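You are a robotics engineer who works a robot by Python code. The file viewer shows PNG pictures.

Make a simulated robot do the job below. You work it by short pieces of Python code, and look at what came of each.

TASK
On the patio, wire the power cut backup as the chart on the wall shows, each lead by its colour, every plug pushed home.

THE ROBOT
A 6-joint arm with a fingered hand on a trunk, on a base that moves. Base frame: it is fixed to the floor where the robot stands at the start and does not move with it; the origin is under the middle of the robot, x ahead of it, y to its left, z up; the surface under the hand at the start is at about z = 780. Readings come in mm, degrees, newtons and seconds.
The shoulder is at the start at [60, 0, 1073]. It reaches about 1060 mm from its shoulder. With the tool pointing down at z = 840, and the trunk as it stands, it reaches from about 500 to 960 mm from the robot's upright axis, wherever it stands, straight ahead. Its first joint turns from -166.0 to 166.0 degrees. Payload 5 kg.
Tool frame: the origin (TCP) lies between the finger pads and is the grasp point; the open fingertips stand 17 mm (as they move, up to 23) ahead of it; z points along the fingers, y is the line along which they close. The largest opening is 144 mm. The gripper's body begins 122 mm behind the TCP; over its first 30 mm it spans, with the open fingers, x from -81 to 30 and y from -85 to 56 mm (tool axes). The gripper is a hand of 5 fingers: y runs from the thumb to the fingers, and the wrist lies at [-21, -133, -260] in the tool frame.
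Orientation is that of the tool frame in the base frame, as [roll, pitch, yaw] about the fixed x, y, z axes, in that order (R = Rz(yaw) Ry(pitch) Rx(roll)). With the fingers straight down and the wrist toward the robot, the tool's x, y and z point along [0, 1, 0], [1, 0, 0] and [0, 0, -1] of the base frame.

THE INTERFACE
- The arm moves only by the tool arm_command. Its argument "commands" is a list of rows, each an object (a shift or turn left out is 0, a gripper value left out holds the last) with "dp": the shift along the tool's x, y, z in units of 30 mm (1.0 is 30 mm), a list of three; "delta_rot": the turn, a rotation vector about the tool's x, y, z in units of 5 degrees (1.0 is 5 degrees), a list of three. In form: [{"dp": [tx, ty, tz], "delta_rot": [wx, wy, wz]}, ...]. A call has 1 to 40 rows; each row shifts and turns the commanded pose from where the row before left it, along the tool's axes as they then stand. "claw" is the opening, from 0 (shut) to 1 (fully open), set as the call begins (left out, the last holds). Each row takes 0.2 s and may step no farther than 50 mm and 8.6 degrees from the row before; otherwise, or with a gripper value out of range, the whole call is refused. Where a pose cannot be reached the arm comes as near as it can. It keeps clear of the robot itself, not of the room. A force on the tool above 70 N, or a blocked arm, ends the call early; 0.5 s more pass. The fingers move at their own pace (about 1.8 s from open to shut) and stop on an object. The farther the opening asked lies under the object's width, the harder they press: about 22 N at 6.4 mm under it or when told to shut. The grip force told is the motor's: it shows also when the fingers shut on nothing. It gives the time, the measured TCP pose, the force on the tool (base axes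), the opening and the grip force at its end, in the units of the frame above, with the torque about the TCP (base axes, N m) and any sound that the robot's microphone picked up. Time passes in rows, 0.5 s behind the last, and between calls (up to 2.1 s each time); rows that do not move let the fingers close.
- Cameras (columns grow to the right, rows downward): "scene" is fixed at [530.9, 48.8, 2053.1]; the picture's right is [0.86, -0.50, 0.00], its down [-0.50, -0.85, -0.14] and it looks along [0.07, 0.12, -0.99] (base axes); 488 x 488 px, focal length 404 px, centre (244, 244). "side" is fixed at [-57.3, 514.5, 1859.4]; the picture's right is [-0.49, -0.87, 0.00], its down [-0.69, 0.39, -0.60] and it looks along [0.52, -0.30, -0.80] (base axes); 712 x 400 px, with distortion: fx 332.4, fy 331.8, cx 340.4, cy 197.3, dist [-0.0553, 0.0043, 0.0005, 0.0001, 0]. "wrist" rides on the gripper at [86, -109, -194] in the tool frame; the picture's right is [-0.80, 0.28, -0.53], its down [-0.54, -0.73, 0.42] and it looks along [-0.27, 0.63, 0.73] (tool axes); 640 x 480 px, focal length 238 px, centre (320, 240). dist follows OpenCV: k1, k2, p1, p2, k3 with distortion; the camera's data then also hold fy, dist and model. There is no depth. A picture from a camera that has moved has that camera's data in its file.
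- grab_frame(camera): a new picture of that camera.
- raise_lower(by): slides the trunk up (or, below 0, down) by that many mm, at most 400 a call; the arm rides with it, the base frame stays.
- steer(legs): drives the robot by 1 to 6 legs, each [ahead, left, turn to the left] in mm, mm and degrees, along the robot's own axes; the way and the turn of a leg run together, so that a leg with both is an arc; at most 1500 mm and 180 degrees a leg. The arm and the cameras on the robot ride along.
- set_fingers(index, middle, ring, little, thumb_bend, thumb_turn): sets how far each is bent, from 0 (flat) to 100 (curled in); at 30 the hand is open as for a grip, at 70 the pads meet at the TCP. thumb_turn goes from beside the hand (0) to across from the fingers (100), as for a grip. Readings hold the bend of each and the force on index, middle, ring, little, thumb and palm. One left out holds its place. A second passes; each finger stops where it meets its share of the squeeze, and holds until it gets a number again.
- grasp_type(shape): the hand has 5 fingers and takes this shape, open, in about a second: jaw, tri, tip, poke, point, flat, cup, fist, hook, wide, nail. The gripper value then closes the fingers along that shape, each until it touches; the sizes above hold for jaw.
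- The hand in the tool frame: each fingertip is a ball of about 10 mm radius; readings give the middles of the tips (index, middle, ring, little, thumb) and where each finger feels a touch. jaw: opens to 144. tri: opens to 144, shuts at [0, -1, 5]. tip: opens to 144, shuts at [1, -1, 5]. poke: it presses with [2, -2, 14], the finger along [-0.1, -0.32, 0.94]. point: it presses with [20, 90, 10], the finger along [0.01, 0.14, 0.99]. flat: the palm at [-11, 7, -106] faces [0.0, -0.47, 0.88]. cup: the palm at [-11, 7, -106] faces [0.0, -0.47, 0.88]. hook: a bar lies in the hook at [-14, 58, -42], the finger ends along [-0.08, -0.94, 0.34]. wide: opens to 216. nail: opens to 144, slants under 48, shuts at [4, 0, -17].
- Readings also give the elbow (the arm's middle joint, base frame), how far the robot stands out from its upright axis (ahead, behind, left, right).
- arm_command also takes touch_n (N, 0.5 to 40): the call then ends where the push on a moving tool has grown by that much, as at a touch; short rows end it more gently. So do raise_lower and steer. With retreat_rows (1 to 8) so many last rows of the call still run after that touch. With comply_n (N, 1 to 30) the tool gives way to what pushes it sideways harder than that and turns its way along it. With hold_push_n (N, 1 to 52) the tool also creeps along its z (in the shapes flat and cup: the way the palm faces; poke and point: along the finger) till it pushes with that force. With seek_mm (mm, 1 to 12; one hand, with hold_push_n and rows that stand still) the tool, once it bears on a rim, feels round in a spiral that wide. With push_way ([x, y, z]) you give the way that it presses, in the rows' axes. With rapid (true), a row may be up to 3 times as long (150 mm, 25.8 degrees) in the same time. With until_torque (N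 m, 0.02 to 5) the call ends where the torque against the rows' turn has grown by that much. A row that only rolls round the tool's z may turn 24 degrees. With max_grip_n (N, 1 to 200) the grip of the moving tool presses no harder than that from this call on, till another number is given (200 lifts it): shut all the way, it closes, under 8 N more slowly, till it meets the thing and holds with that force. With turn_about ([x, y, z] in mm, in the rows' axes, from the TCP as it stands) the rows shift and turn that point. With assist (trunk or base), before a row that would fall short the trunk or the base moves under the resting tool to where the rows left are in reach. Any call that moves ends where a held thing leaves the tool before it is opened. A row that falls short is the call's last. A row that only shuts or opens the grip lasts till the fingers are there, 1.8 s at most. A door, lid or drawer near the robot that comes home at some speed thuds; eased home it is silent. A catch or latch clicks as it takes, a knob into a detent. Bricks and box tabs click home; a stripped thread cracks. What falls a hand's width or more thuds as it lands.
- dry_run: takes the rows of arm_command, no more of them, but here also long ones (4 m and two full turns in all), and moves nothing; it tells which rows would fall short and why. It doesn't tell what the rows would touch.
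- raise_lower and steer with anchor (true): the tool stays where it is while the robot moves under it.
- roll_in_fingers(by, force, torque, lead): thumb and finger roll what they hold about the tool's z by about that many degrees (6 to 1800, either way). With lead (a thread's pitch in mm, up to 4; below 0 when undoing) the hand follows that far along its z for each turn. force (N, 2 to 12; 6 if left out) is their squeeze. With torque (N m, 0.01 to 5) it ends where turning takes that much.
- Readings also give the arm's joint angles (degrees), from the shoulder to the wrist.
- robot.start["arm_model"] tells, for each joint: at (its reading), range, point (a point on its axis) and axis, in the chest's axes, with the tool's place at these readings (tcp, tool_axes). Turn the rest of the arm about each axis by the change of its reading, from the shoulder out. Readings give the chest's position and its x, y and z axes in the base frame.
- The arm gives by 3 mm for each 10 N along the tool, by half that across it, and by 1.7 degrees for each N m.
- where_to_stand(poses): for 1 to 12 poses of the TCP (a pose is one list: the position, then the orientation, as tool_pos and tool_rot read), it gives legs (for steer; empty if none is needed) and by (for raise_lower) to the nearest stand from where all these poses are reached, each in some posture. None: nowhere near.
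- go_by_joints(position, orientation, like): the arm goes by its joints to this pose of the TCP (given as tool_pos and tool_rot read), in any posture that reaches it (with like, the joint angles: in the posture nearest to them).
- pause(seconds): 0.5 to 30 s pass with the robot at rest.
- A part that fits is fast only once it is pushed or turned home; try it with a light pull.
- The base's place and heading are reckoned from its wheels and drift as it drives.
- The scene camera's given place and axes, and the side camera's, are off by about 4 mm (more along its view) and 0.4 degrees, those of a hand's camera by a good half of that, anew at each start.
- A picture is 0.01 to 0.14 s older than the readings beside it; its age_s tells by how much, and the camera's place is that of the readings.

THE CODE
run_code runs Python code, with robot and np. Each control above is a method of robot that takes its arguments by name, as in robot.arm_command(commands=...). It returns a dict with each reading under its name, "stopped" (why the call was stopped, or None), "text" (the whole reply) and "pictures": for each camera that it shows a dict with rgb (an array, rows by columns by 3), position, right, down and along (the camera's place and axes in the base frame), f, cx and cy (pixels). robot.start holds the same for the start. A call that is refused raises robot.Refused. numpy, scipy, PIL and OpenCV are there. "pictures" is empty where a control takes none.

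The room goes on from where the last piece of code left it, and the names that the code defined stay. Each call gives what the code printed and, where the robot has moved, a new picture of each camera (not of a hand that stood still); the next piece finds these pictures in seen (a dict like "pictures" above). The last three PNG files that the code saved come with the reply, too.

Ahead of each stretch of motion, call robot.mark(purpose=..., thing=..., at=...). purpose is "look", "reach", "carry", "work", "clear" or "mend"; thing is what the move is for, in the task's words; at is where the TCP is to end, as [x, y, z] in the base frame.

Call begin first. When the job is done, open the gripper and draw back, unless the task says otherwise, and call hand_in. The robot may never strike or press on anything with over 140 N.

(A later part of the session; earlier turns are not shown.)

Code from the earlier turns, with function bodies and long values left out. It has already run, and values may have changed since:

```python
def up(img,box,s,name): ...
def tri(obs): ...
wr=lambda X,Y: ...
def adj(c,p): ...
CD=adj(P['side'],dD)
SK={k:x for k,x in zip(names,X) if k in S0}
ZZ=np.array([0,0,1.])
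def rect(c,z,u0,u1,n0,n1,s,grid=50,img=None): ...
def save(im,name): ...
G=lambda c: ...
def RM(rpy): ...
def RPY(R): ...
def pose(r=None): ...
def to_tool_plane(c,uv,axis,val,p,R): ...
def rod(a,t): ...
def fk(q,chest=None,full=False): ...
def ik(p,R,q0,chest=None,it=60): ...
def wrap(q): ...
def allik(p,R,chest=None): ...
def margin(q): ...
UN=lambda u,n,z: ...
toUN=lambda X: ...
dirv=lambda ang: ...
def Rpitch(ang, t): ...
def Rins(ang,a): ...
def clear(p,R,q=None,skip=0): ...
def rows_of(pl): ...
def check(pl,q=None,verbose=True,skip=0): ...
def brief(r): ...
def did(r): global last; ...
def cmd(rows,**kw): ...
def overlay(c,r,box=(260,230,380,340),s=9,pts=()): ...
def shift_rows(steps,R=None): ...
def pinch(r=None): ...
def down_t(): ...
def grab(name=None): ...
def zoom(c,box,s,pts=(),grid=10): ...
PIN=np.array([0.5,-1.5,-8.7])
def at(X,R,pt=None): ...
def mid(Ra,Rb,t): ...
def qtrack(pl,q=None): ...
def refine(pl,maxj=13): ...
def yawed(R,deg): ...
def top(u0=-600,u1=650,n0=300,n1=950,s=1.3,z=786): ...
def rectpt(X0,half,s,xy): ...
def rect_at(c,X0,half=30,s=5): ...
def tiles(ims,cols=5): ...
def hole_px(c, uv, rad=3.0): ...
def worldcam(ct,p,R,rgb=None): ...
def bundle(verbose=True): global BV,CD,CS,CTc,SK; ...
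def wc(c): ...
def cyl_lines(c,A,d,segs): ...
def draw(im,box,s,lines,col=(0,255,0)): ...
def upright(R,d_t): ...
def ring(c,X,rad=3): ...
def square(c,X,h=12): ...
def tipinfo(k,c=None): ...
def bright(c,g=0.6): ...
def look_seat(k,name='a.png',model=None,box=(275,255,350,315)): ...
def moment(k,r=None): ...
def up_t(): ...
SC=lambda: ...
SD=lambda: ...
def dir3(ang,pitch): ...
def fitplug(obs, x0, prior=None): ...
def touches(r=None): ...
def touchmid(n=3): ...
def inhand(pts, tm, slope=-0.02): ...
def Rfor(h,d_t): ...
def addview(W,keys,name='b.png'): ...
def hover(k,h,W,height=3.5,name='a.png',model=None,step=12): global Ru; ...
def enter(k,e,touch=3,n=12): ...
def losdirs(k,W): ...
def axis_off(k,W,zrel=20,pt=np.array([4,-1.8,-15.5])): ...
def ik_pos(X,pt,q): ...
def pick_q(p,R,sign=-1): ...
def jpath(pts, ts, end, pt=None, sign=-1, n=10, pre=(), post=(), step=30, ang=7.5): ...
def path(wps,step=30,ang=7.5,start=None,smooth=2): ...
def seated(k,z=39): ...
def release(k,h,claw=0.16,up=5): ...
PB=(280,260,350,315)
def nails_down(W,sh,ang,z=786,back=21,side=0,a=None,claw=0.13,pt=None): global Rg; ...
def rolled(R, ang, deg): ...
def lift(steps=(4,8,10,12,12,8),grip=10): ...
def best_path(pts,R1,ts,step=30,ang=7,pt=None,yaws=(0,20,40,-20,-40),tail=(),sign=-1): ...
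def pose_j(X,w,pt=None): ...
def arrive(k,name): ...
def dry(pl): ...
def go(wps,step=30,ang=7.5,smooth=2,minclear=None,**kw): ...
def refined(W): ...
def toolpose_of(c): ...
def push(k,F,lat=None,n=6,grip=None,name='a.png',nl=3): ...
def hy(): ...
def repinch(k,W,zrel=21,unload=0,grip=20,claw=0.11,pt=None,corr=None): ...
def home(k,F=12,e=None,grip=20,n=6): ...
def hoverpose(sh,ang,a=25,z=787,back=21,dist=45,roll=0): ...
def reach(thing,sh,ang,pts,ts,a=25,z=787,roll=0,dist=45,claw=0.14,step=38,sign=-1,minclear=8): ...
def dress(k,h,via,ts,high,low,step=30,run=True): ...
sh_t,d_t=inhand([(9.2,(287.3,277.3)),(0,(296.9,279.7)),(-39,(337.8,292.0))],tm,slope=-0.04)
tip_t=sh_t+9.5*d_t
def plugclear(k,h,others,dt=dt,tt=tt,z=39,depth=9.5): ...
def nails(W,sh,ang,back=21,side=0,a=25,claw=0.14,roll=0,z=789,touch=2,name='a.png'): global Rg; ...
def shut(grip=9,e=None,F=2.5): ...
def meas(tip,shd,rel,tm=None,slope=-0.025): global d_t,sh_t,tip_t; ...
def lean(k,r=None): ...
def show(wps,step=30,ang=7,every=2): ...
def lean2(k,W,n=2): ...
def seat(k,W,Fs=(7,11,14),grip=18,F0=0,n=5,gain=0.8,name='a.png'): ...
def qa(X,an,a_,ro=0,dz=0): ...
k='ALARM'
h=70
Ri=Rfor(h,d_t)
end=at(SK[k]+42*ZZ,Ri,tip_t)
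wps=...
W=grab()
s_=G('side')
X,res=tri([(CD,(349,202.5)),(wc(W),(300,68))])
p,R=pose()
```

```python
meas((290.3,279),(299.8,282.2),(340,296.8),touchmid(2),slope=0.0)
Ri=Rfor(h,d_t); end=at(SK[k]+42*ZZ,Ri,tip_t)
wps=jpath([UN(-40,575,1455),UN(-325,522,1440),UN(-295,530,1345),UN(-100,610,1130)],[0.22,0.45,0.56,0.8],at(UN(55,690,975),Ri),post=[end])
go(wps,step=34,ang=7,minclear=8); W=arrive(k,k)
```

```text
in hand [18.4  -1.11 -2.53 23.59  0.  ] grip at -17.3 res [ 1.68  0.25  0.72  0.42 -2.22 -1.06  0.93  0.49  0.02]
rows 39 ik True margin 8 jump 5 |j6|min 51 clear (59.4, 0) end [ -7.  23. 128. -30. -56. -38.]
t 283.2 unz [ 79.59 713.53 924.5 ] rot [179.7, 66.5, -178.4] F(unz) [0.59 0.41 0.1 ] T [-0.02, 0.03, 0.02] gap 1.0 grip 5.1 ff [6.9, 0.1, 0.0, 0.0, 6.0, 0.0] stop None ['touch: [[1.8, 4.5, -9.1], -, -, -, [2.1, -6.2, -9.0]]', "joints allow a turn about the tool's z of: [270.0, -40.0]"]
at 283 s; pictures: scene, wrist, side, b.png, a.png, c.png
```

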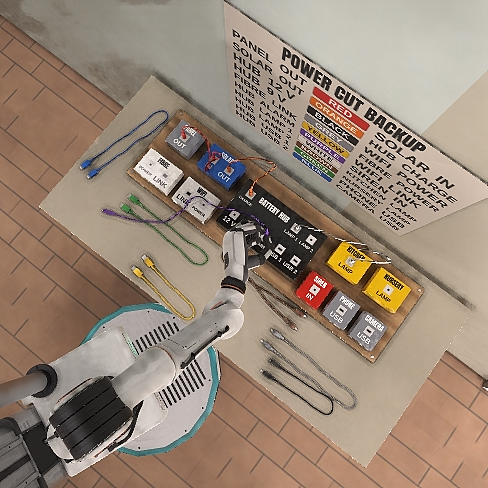

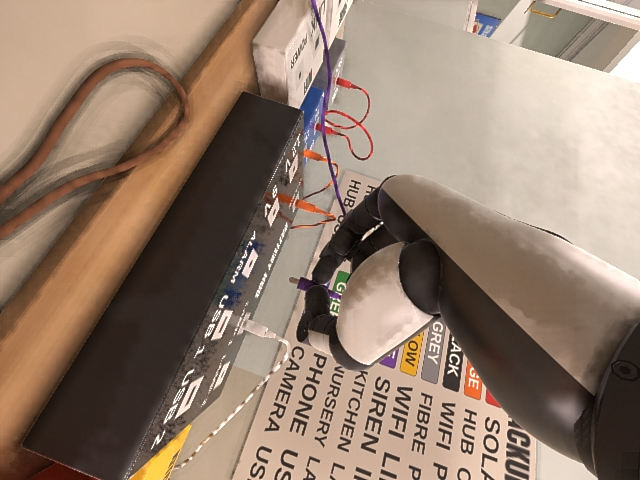

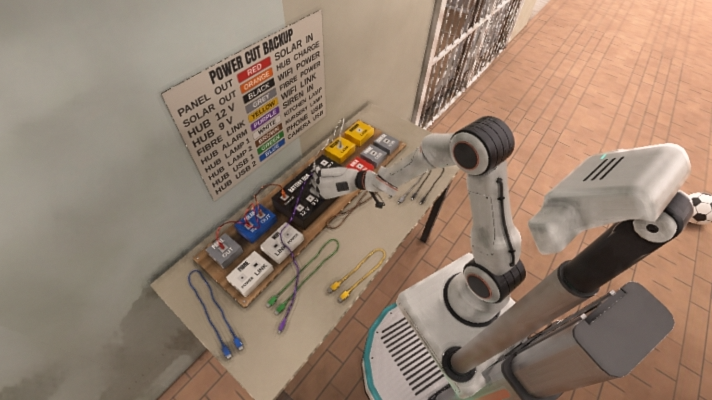

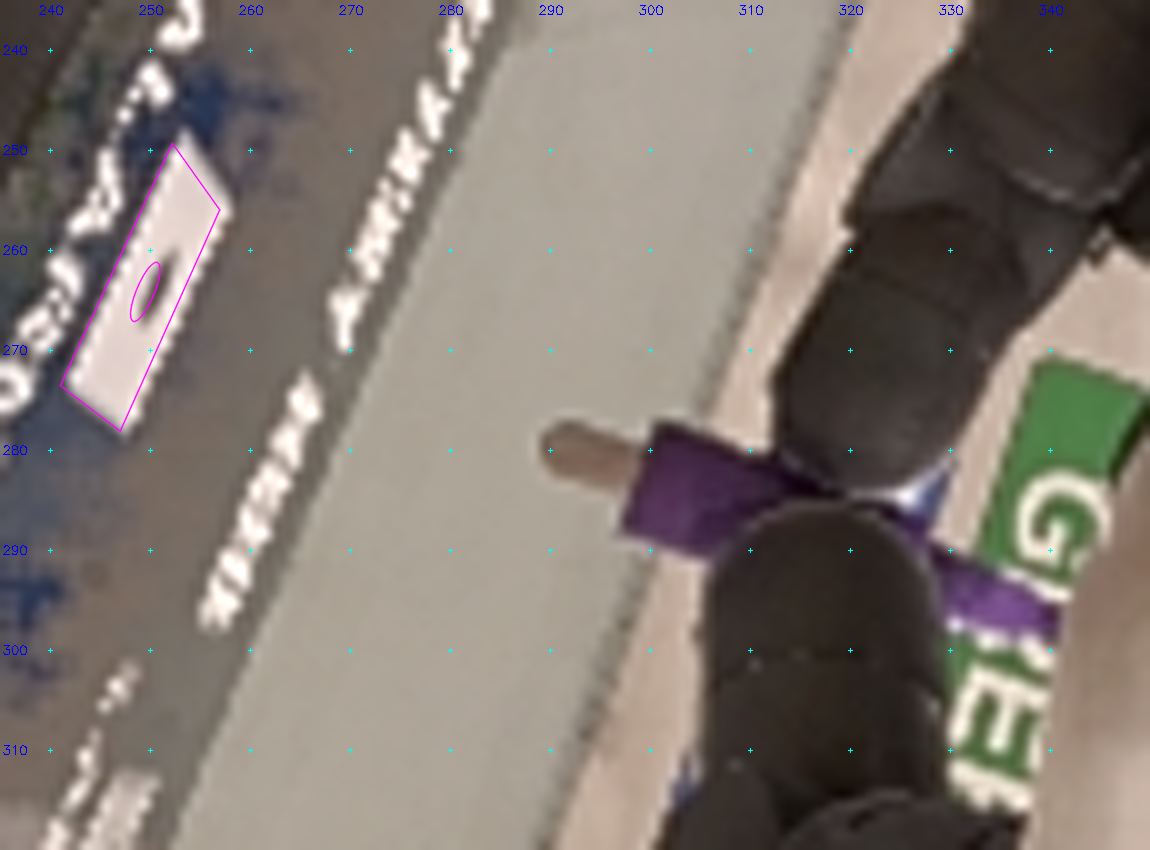

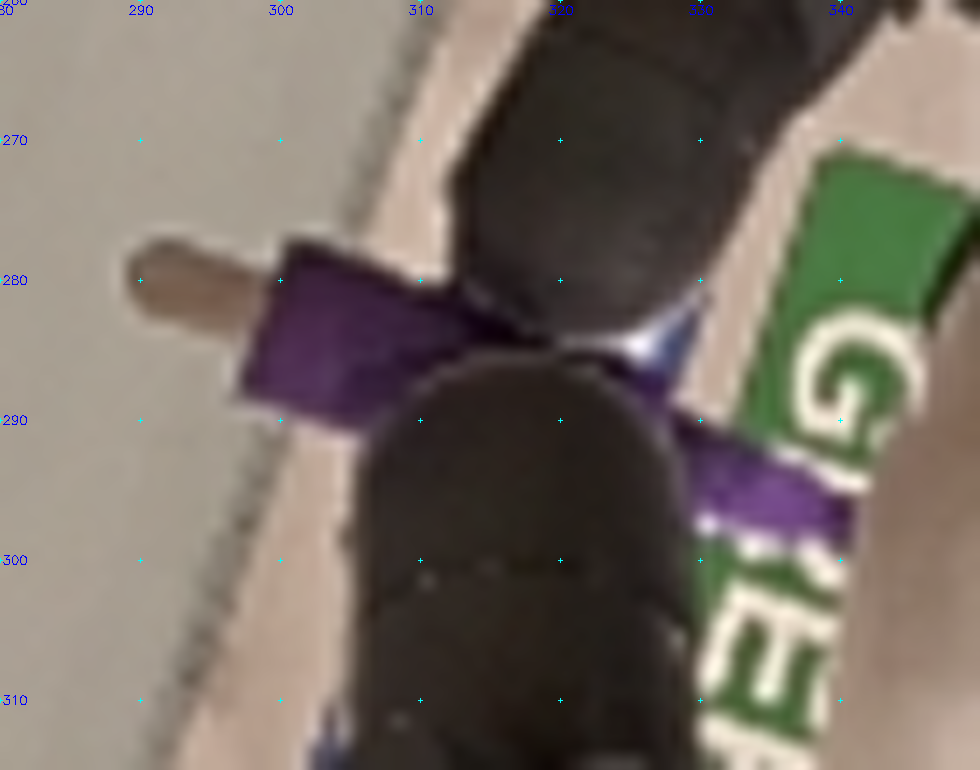

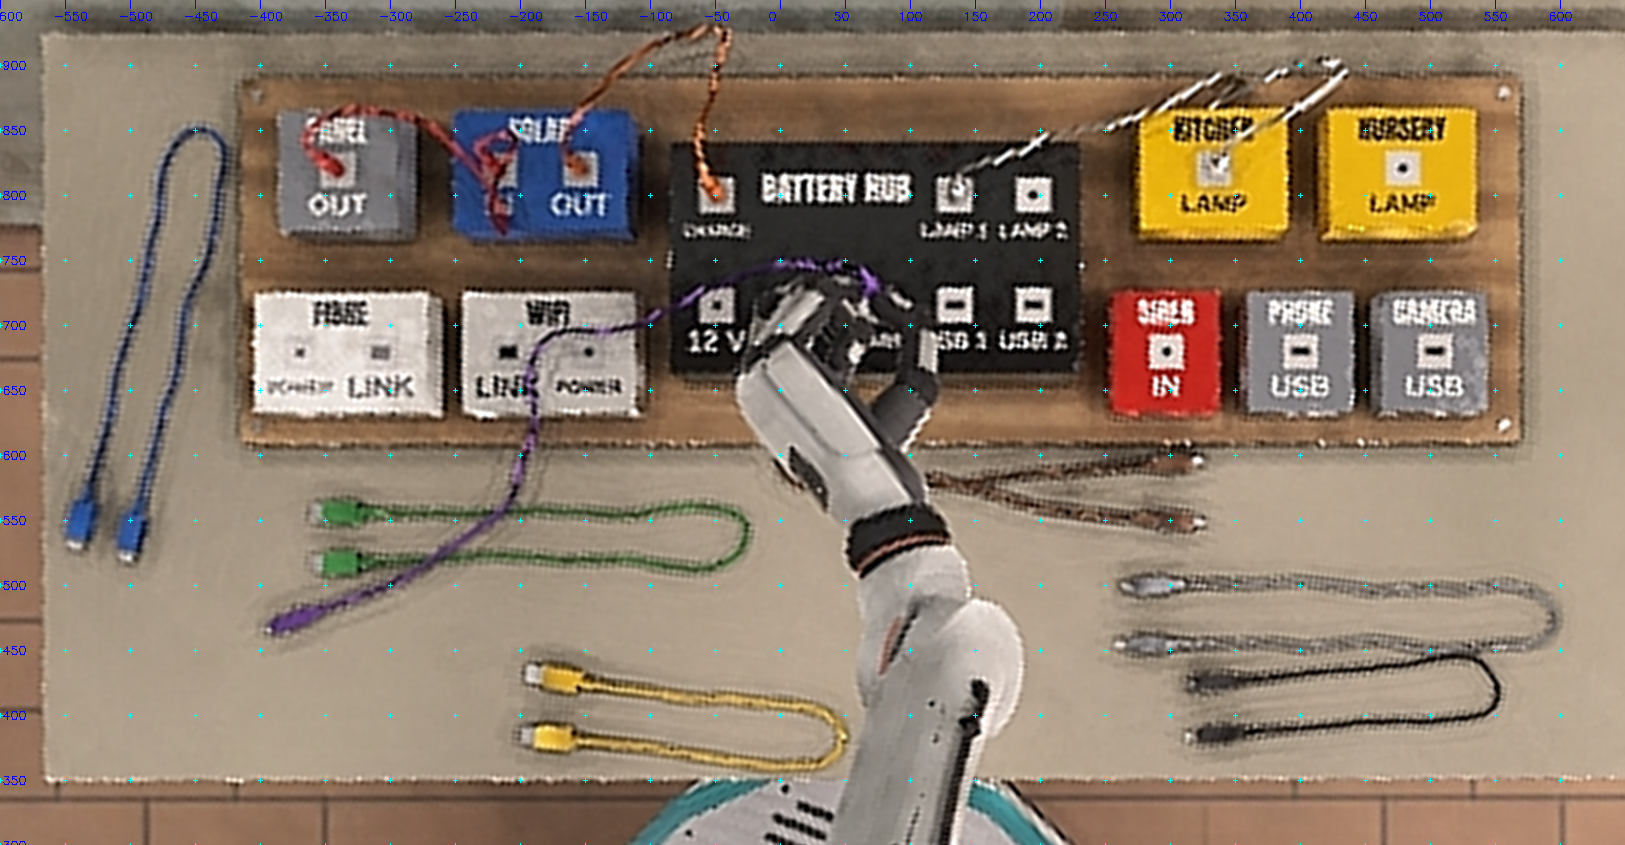

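```python
meas((289.2,279.2),(299,282.6),(339.5,296.6),touchmid(2),slope=-0.01)
W=grab(); ob=addview(W,['ALARM','9V','12V','USB1','LAMP2']); bundle(False); refined(W)
Wh=hover(k,h,W)
```

```text
in hand [19.   -1.66 -2.29 23.65 -0.01] grip at -18.2 res [ 2.19  0.63  0.62  0.04 -2.61 -1.11  1.06  0.62 -0.1 ]
ALARM [ 1.26 -0.24] 11 True
9V [ 1.22 -0.13] 10 True
12V [1.08 0.03] 8 True
USB1 [-4.56 -0.98] 1301 False
LAMP2 [-3.3   0.05] 38 False
cost 27.1 n 308 hand [-0.34  1.75 -0.21  0.14 -0.04  0.03] +- [0.37 0.43 0.42 0.06 0.06 0.05] th 0.05
pose fix [ 0.31 -0.08 -0.64] [-0.03 -0.01  0.01]
rows 5 ik True margin 19 jump 2 |j6|min 57 clear (22.0, 1) end [ -7.  28. 127. -26. -61. -41.]
t 284.7 unz [ 79.07 713.31 886.5 ] rot [178.3, 66.2, 179.9] F(unz) [ 0.56 -0.22  0.2 ] T [-0.02, -0.01, 0.0] gap 1.0 grip 5.0 ff [6.9, 0.0, 0.0, 0.0, 5.8, 0.0] stop None ['touch: [[0.5, 5.2, -9.5], -, -, -, [2.4, -5.7, -9.3]]', "joints allow a turn about the tool's z of: [270.0, -50.0]"]
tip-hole [ 0.16 -0.59  3.11] [-0. -0. -1.]
at 285 s; pictures: scene, wrist, side, b.png, a.png
```

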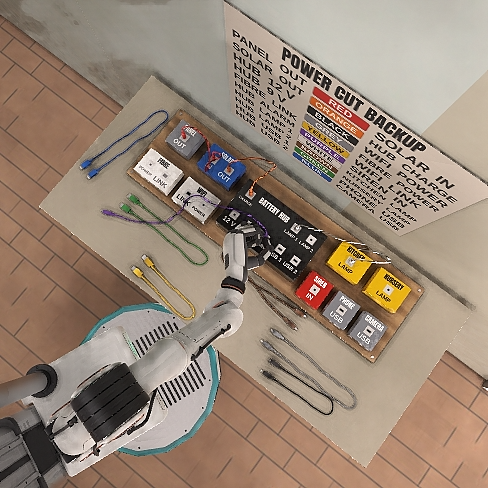

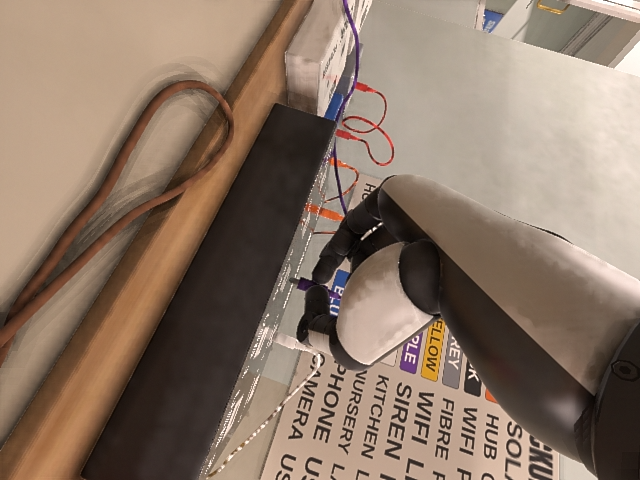

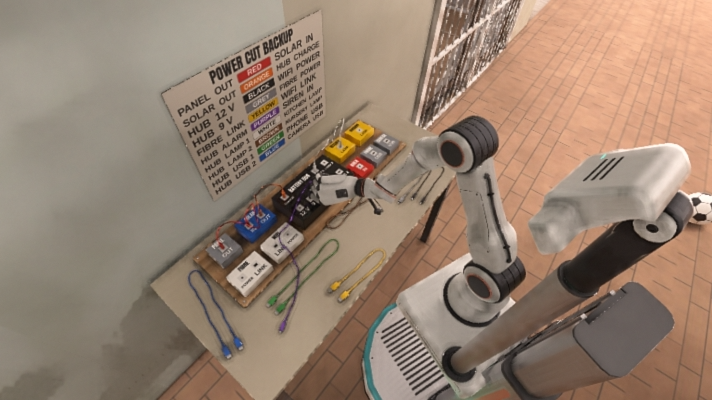

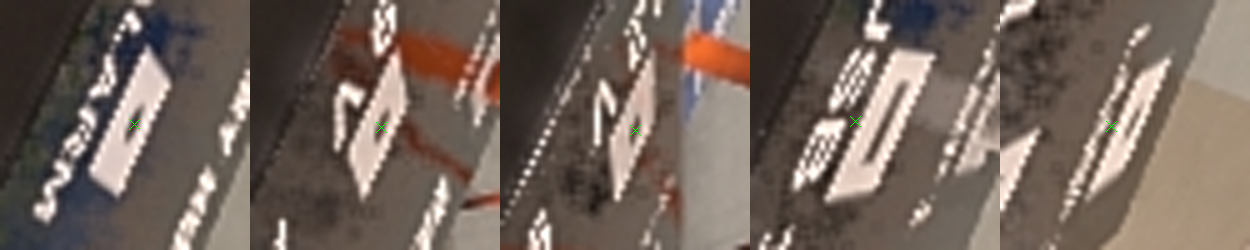

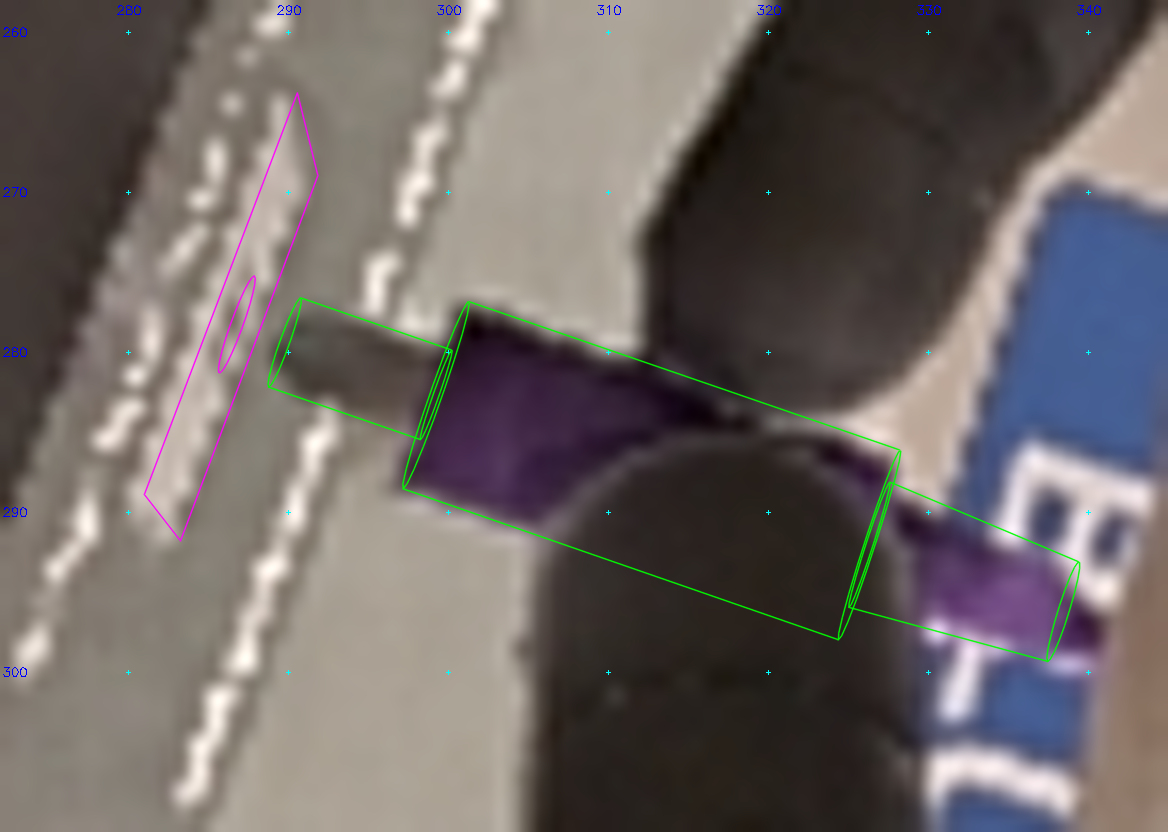

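```python
los,lf=losdirs(k,Wh); hd,y=hy(); W,t=enter(k,UN(0,0,0),touch=2.5); W=look_seat(k); print(lean2(k,W))
```

```text
t 286.9 unz [ 78.01 714.16 881.1 ] rot [178.0, 66.2, 179.6] F(unz) [-0.22 -1.1  -0.2 ] T [-0.02, -0.01, 0.01] gap 1.6 grip 7.0 ff [7.7, 0.1, 0.0, 0.0, 7.6, 0.0] stop stopped in row 9: the force on the tool changed by as much as was asked; the commanded pose now lies on the row's line, as far along as the tool got ['touch: [[0.5, 5.4, -8.3], -, -, -, [0.9, -5.9, -7.6]]', "joints allow a turn about the tool's z of: [280.0, -50.0]", "stopped in row 9: the force on the tool changed by as much as was asked; the commanded pose now lies on the row's line, as far along as the tool got"]
tip [-0.19 -0.55 -2.45]
[-0.79  1.19 26.05]
at 287 s; pictures: scene, wrist, side, a.png
```

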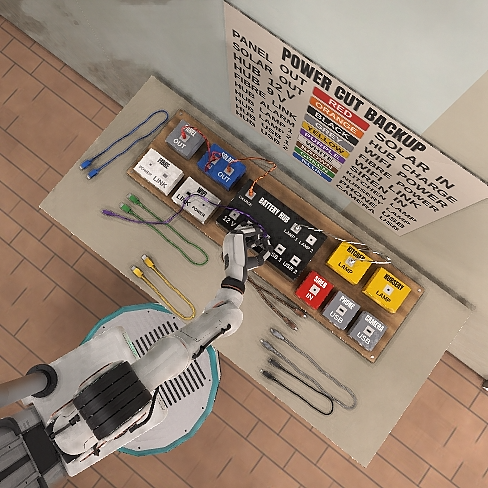

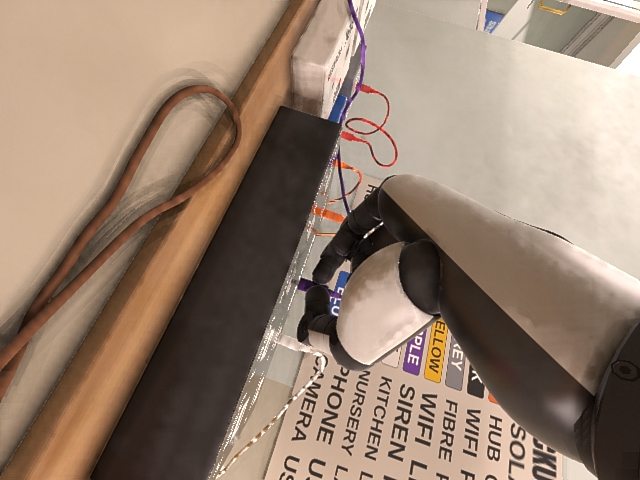

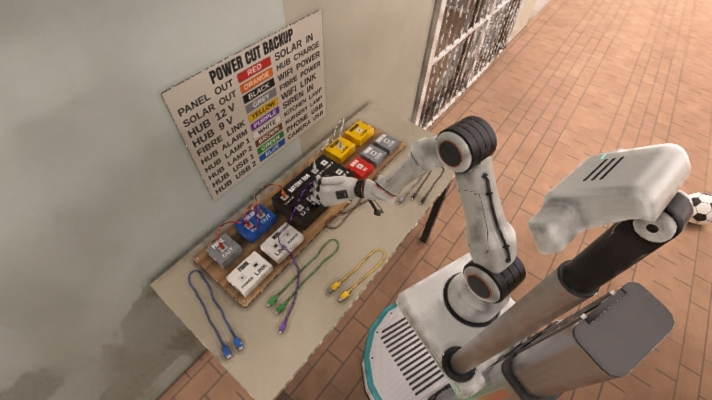

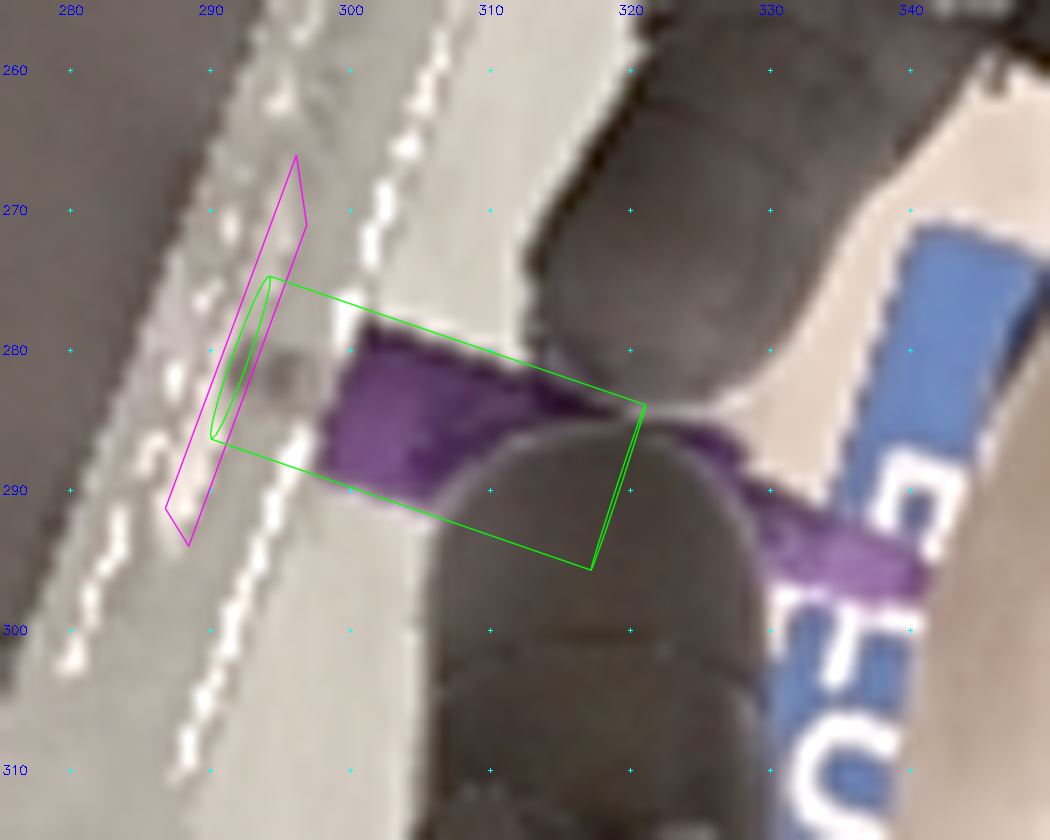

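```python
W=push(k,6.5,UN(0.7,-1.0,0)-0.3*y,n=5,nl=2); print(lean2(k,W))
```

```text
t 288.1 unz [ 78.58 711.25 878.  ] rot [178.2, 66.3, 179.8] F(unz) [ 0.11 -0.8   5.1 ] T [-0.01, 0.04, -0.02] gap 1.7 grip 11.4 ff [10.3, 0.0, 0.0, 0.1, 9.9, 0.0] stop None ['mean force: [0.22, 0.03, 3.98]', 'touch: [[1.6, 5.2, -8.6], -, -, -, [-0.5, -5.5, -8.9]]', "joints allow a turn about the tool's z of: [280.0, -50.0]"]
tip [ 0.06 -2.62 -5.53] F along h,y [-0.71 -0.38] mean [0.22 0.02] 
[-0.45 -0.46 23.24]
at 288 s; pictures: scene, wrist, side, a.png
```

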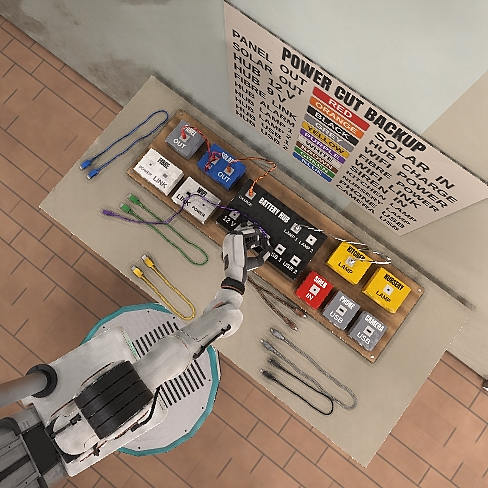

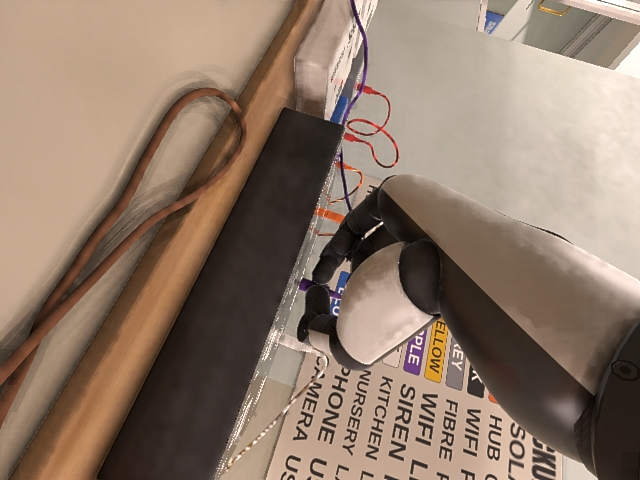

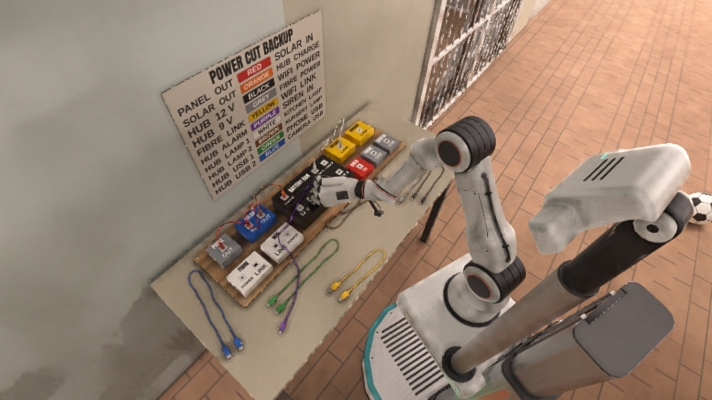

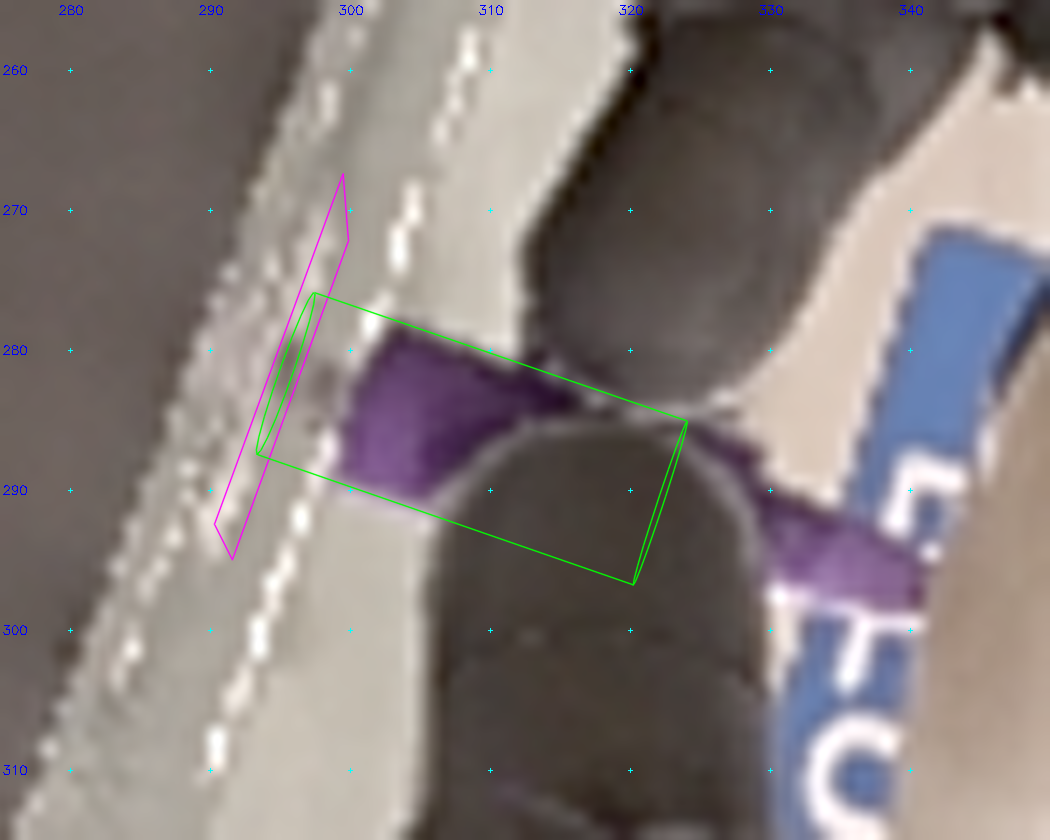

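```python
W=push(k,13.5,UN(0.6,0.3,0),n=6,grip=20,nl=2); print(lean2(k,W))
```

```text
t 289.8 unz [ 79.43 712.85 871.9 ] rot [178.2, 66.4, 179.8] F(unz) [-0.02 -0.85  8.7 ] T [-0.03, 0.08, 0.02] gap 0.7 grip 20.1 ff [20.5, 0.1, 0.0, 0.0, 20.1, 0.1] stop None ['mean force: [-0.98, 0.24, 8.32]', 'touch: [[0.2, 4.9, -7.5], -, -, -, [-0.4, -4.9, -8.9]]', "joints allow a turn about the tool's z of: [280.0, -50.0]"]
tip [  0.63  -1.63 -11.68] F along h,y [-0.81 -0.28] mean [-0.97  0.26] 
[ 0.02  0.56 17.52]
at 290 s; pictures: scene, wrist, side, a.png
```

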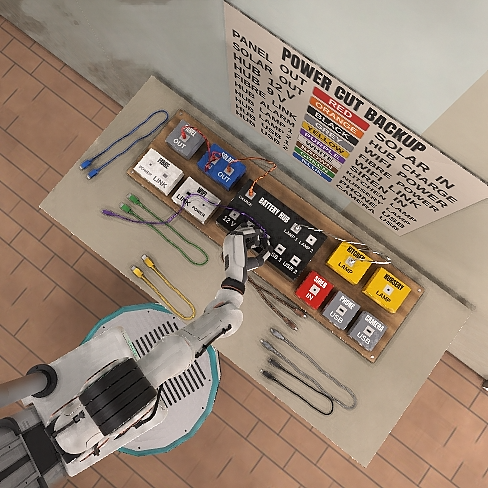

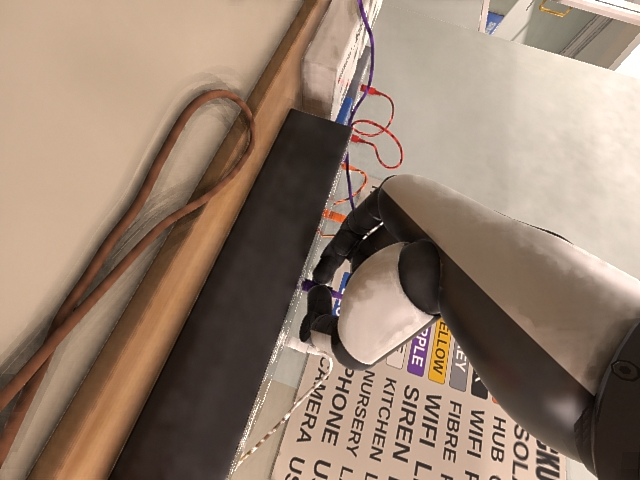

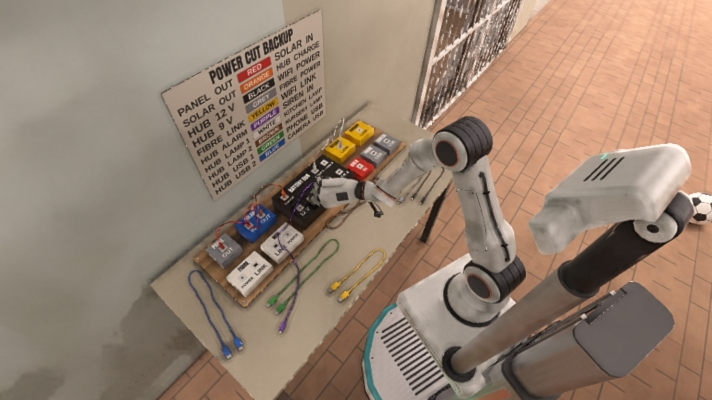

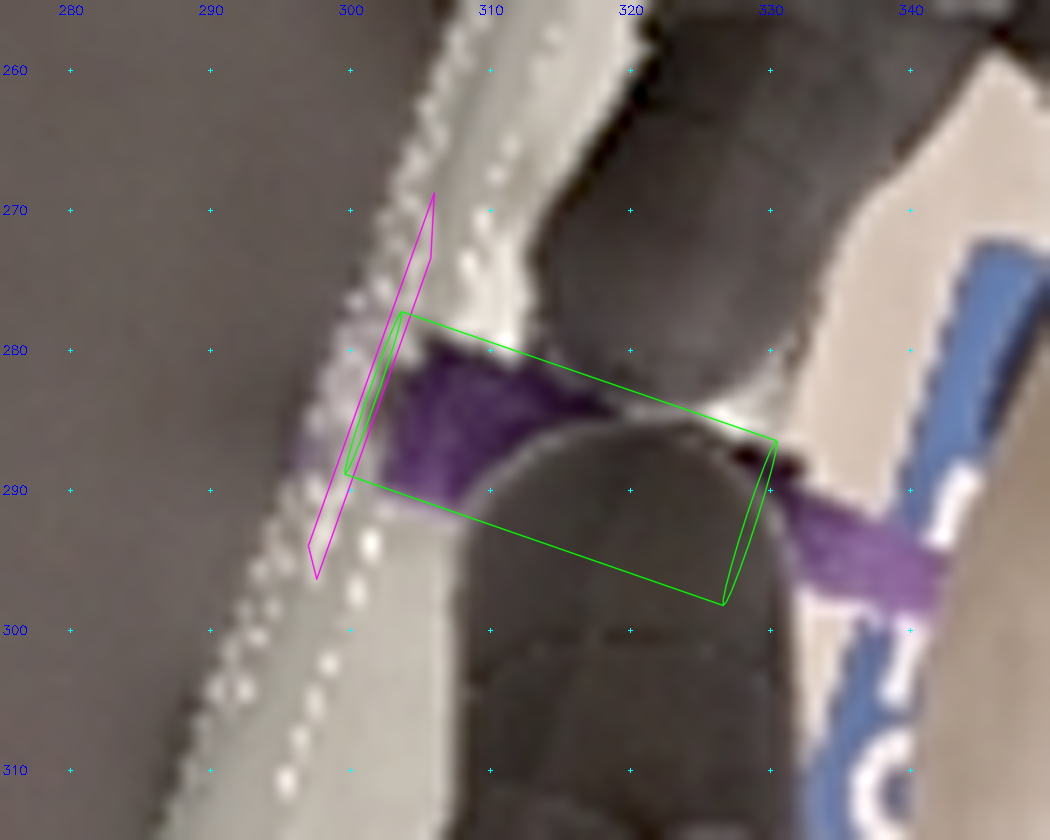

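```python
W=push(k,15,UN(0,-0.2,0),n=4,nl=2); print(lean2(k,W))
```

```text
t 290.8 unz [ 77.31 712.94 869.1 ] rot [177.9, 66.6, 179.7] F(unz) [-0.27 -2.58 14.4 ] T [-0.01, 0.1, 0.04] gap 1.4 grip 20.3 ff [21.1, 0.0, 0.0, 0.0, 20.5, 0.1] stop None ['mean force: [-0.95, -1.44, 12.67]', 'touch: [[0.6, 4.4, -8.3], -, -, -, [0.7, -6.1, -9.0]]', "joints allow a turn about the tool's z of: [280.0, -50.0]", 'heard: snap']
tip [ -0.37  -1.37 -14.45] F along h,y [-2.52 -0.63] mean [-0.99 -1.41] SNAP
[-0.64  0.66 14.69]
at 291 s; pictures: scene, wrist, side, a.png
```

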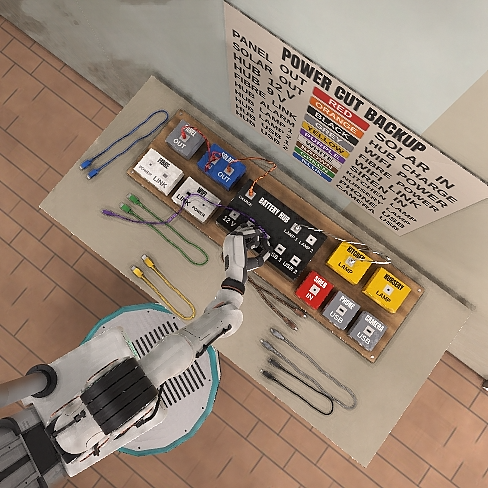

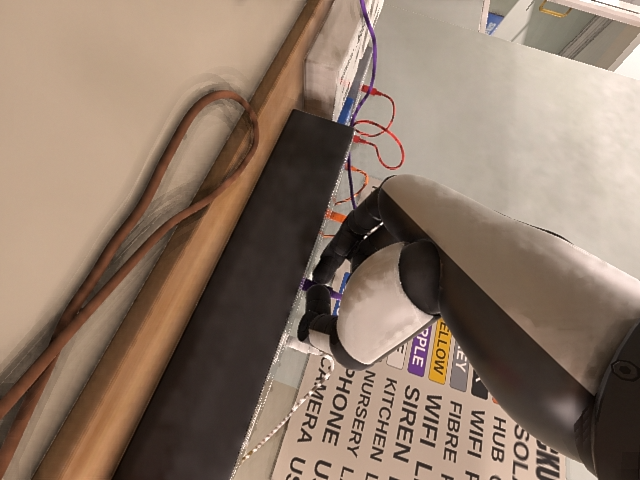

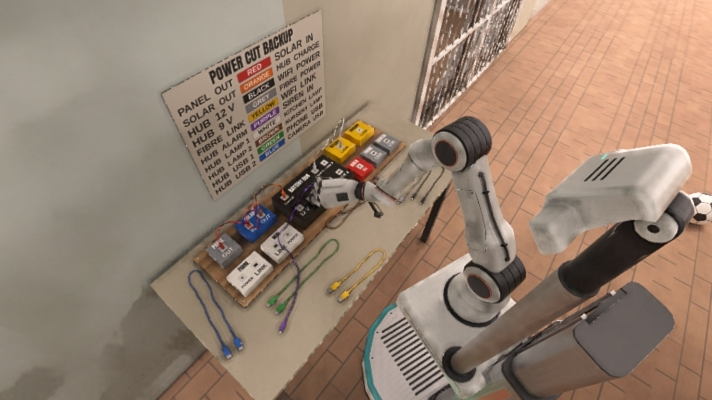

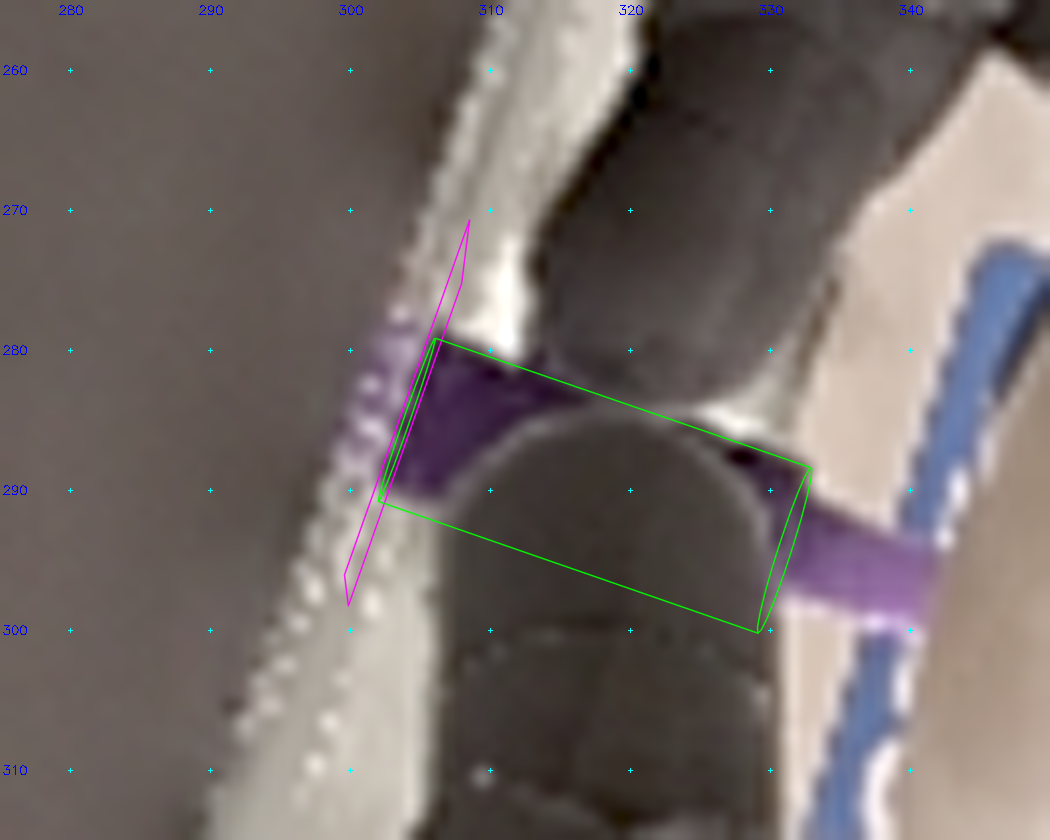

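```python
W=release(k,h,up=8); save(top(),'b.png'); save(top(200,420,480,640,5),'c.png')
```

```text
t 293.9 unz [ 66.66 677.46 888.3 ] rot [178.3, 66.1, 180.0] F(unz) [-0.5  -0.45  0.6 ] T [0.03, 0.02, 0.0] gap 23.2 grip 0.0 ff [0.0, 0.0, 0.0, 0.0, 0.0, 0.0] stop None ["joints allow a turn about the tool's z of: [280.0, -50.0]"]
at 294 s; pictures: scene, wrist, side, a.png, b.png, c.png
```

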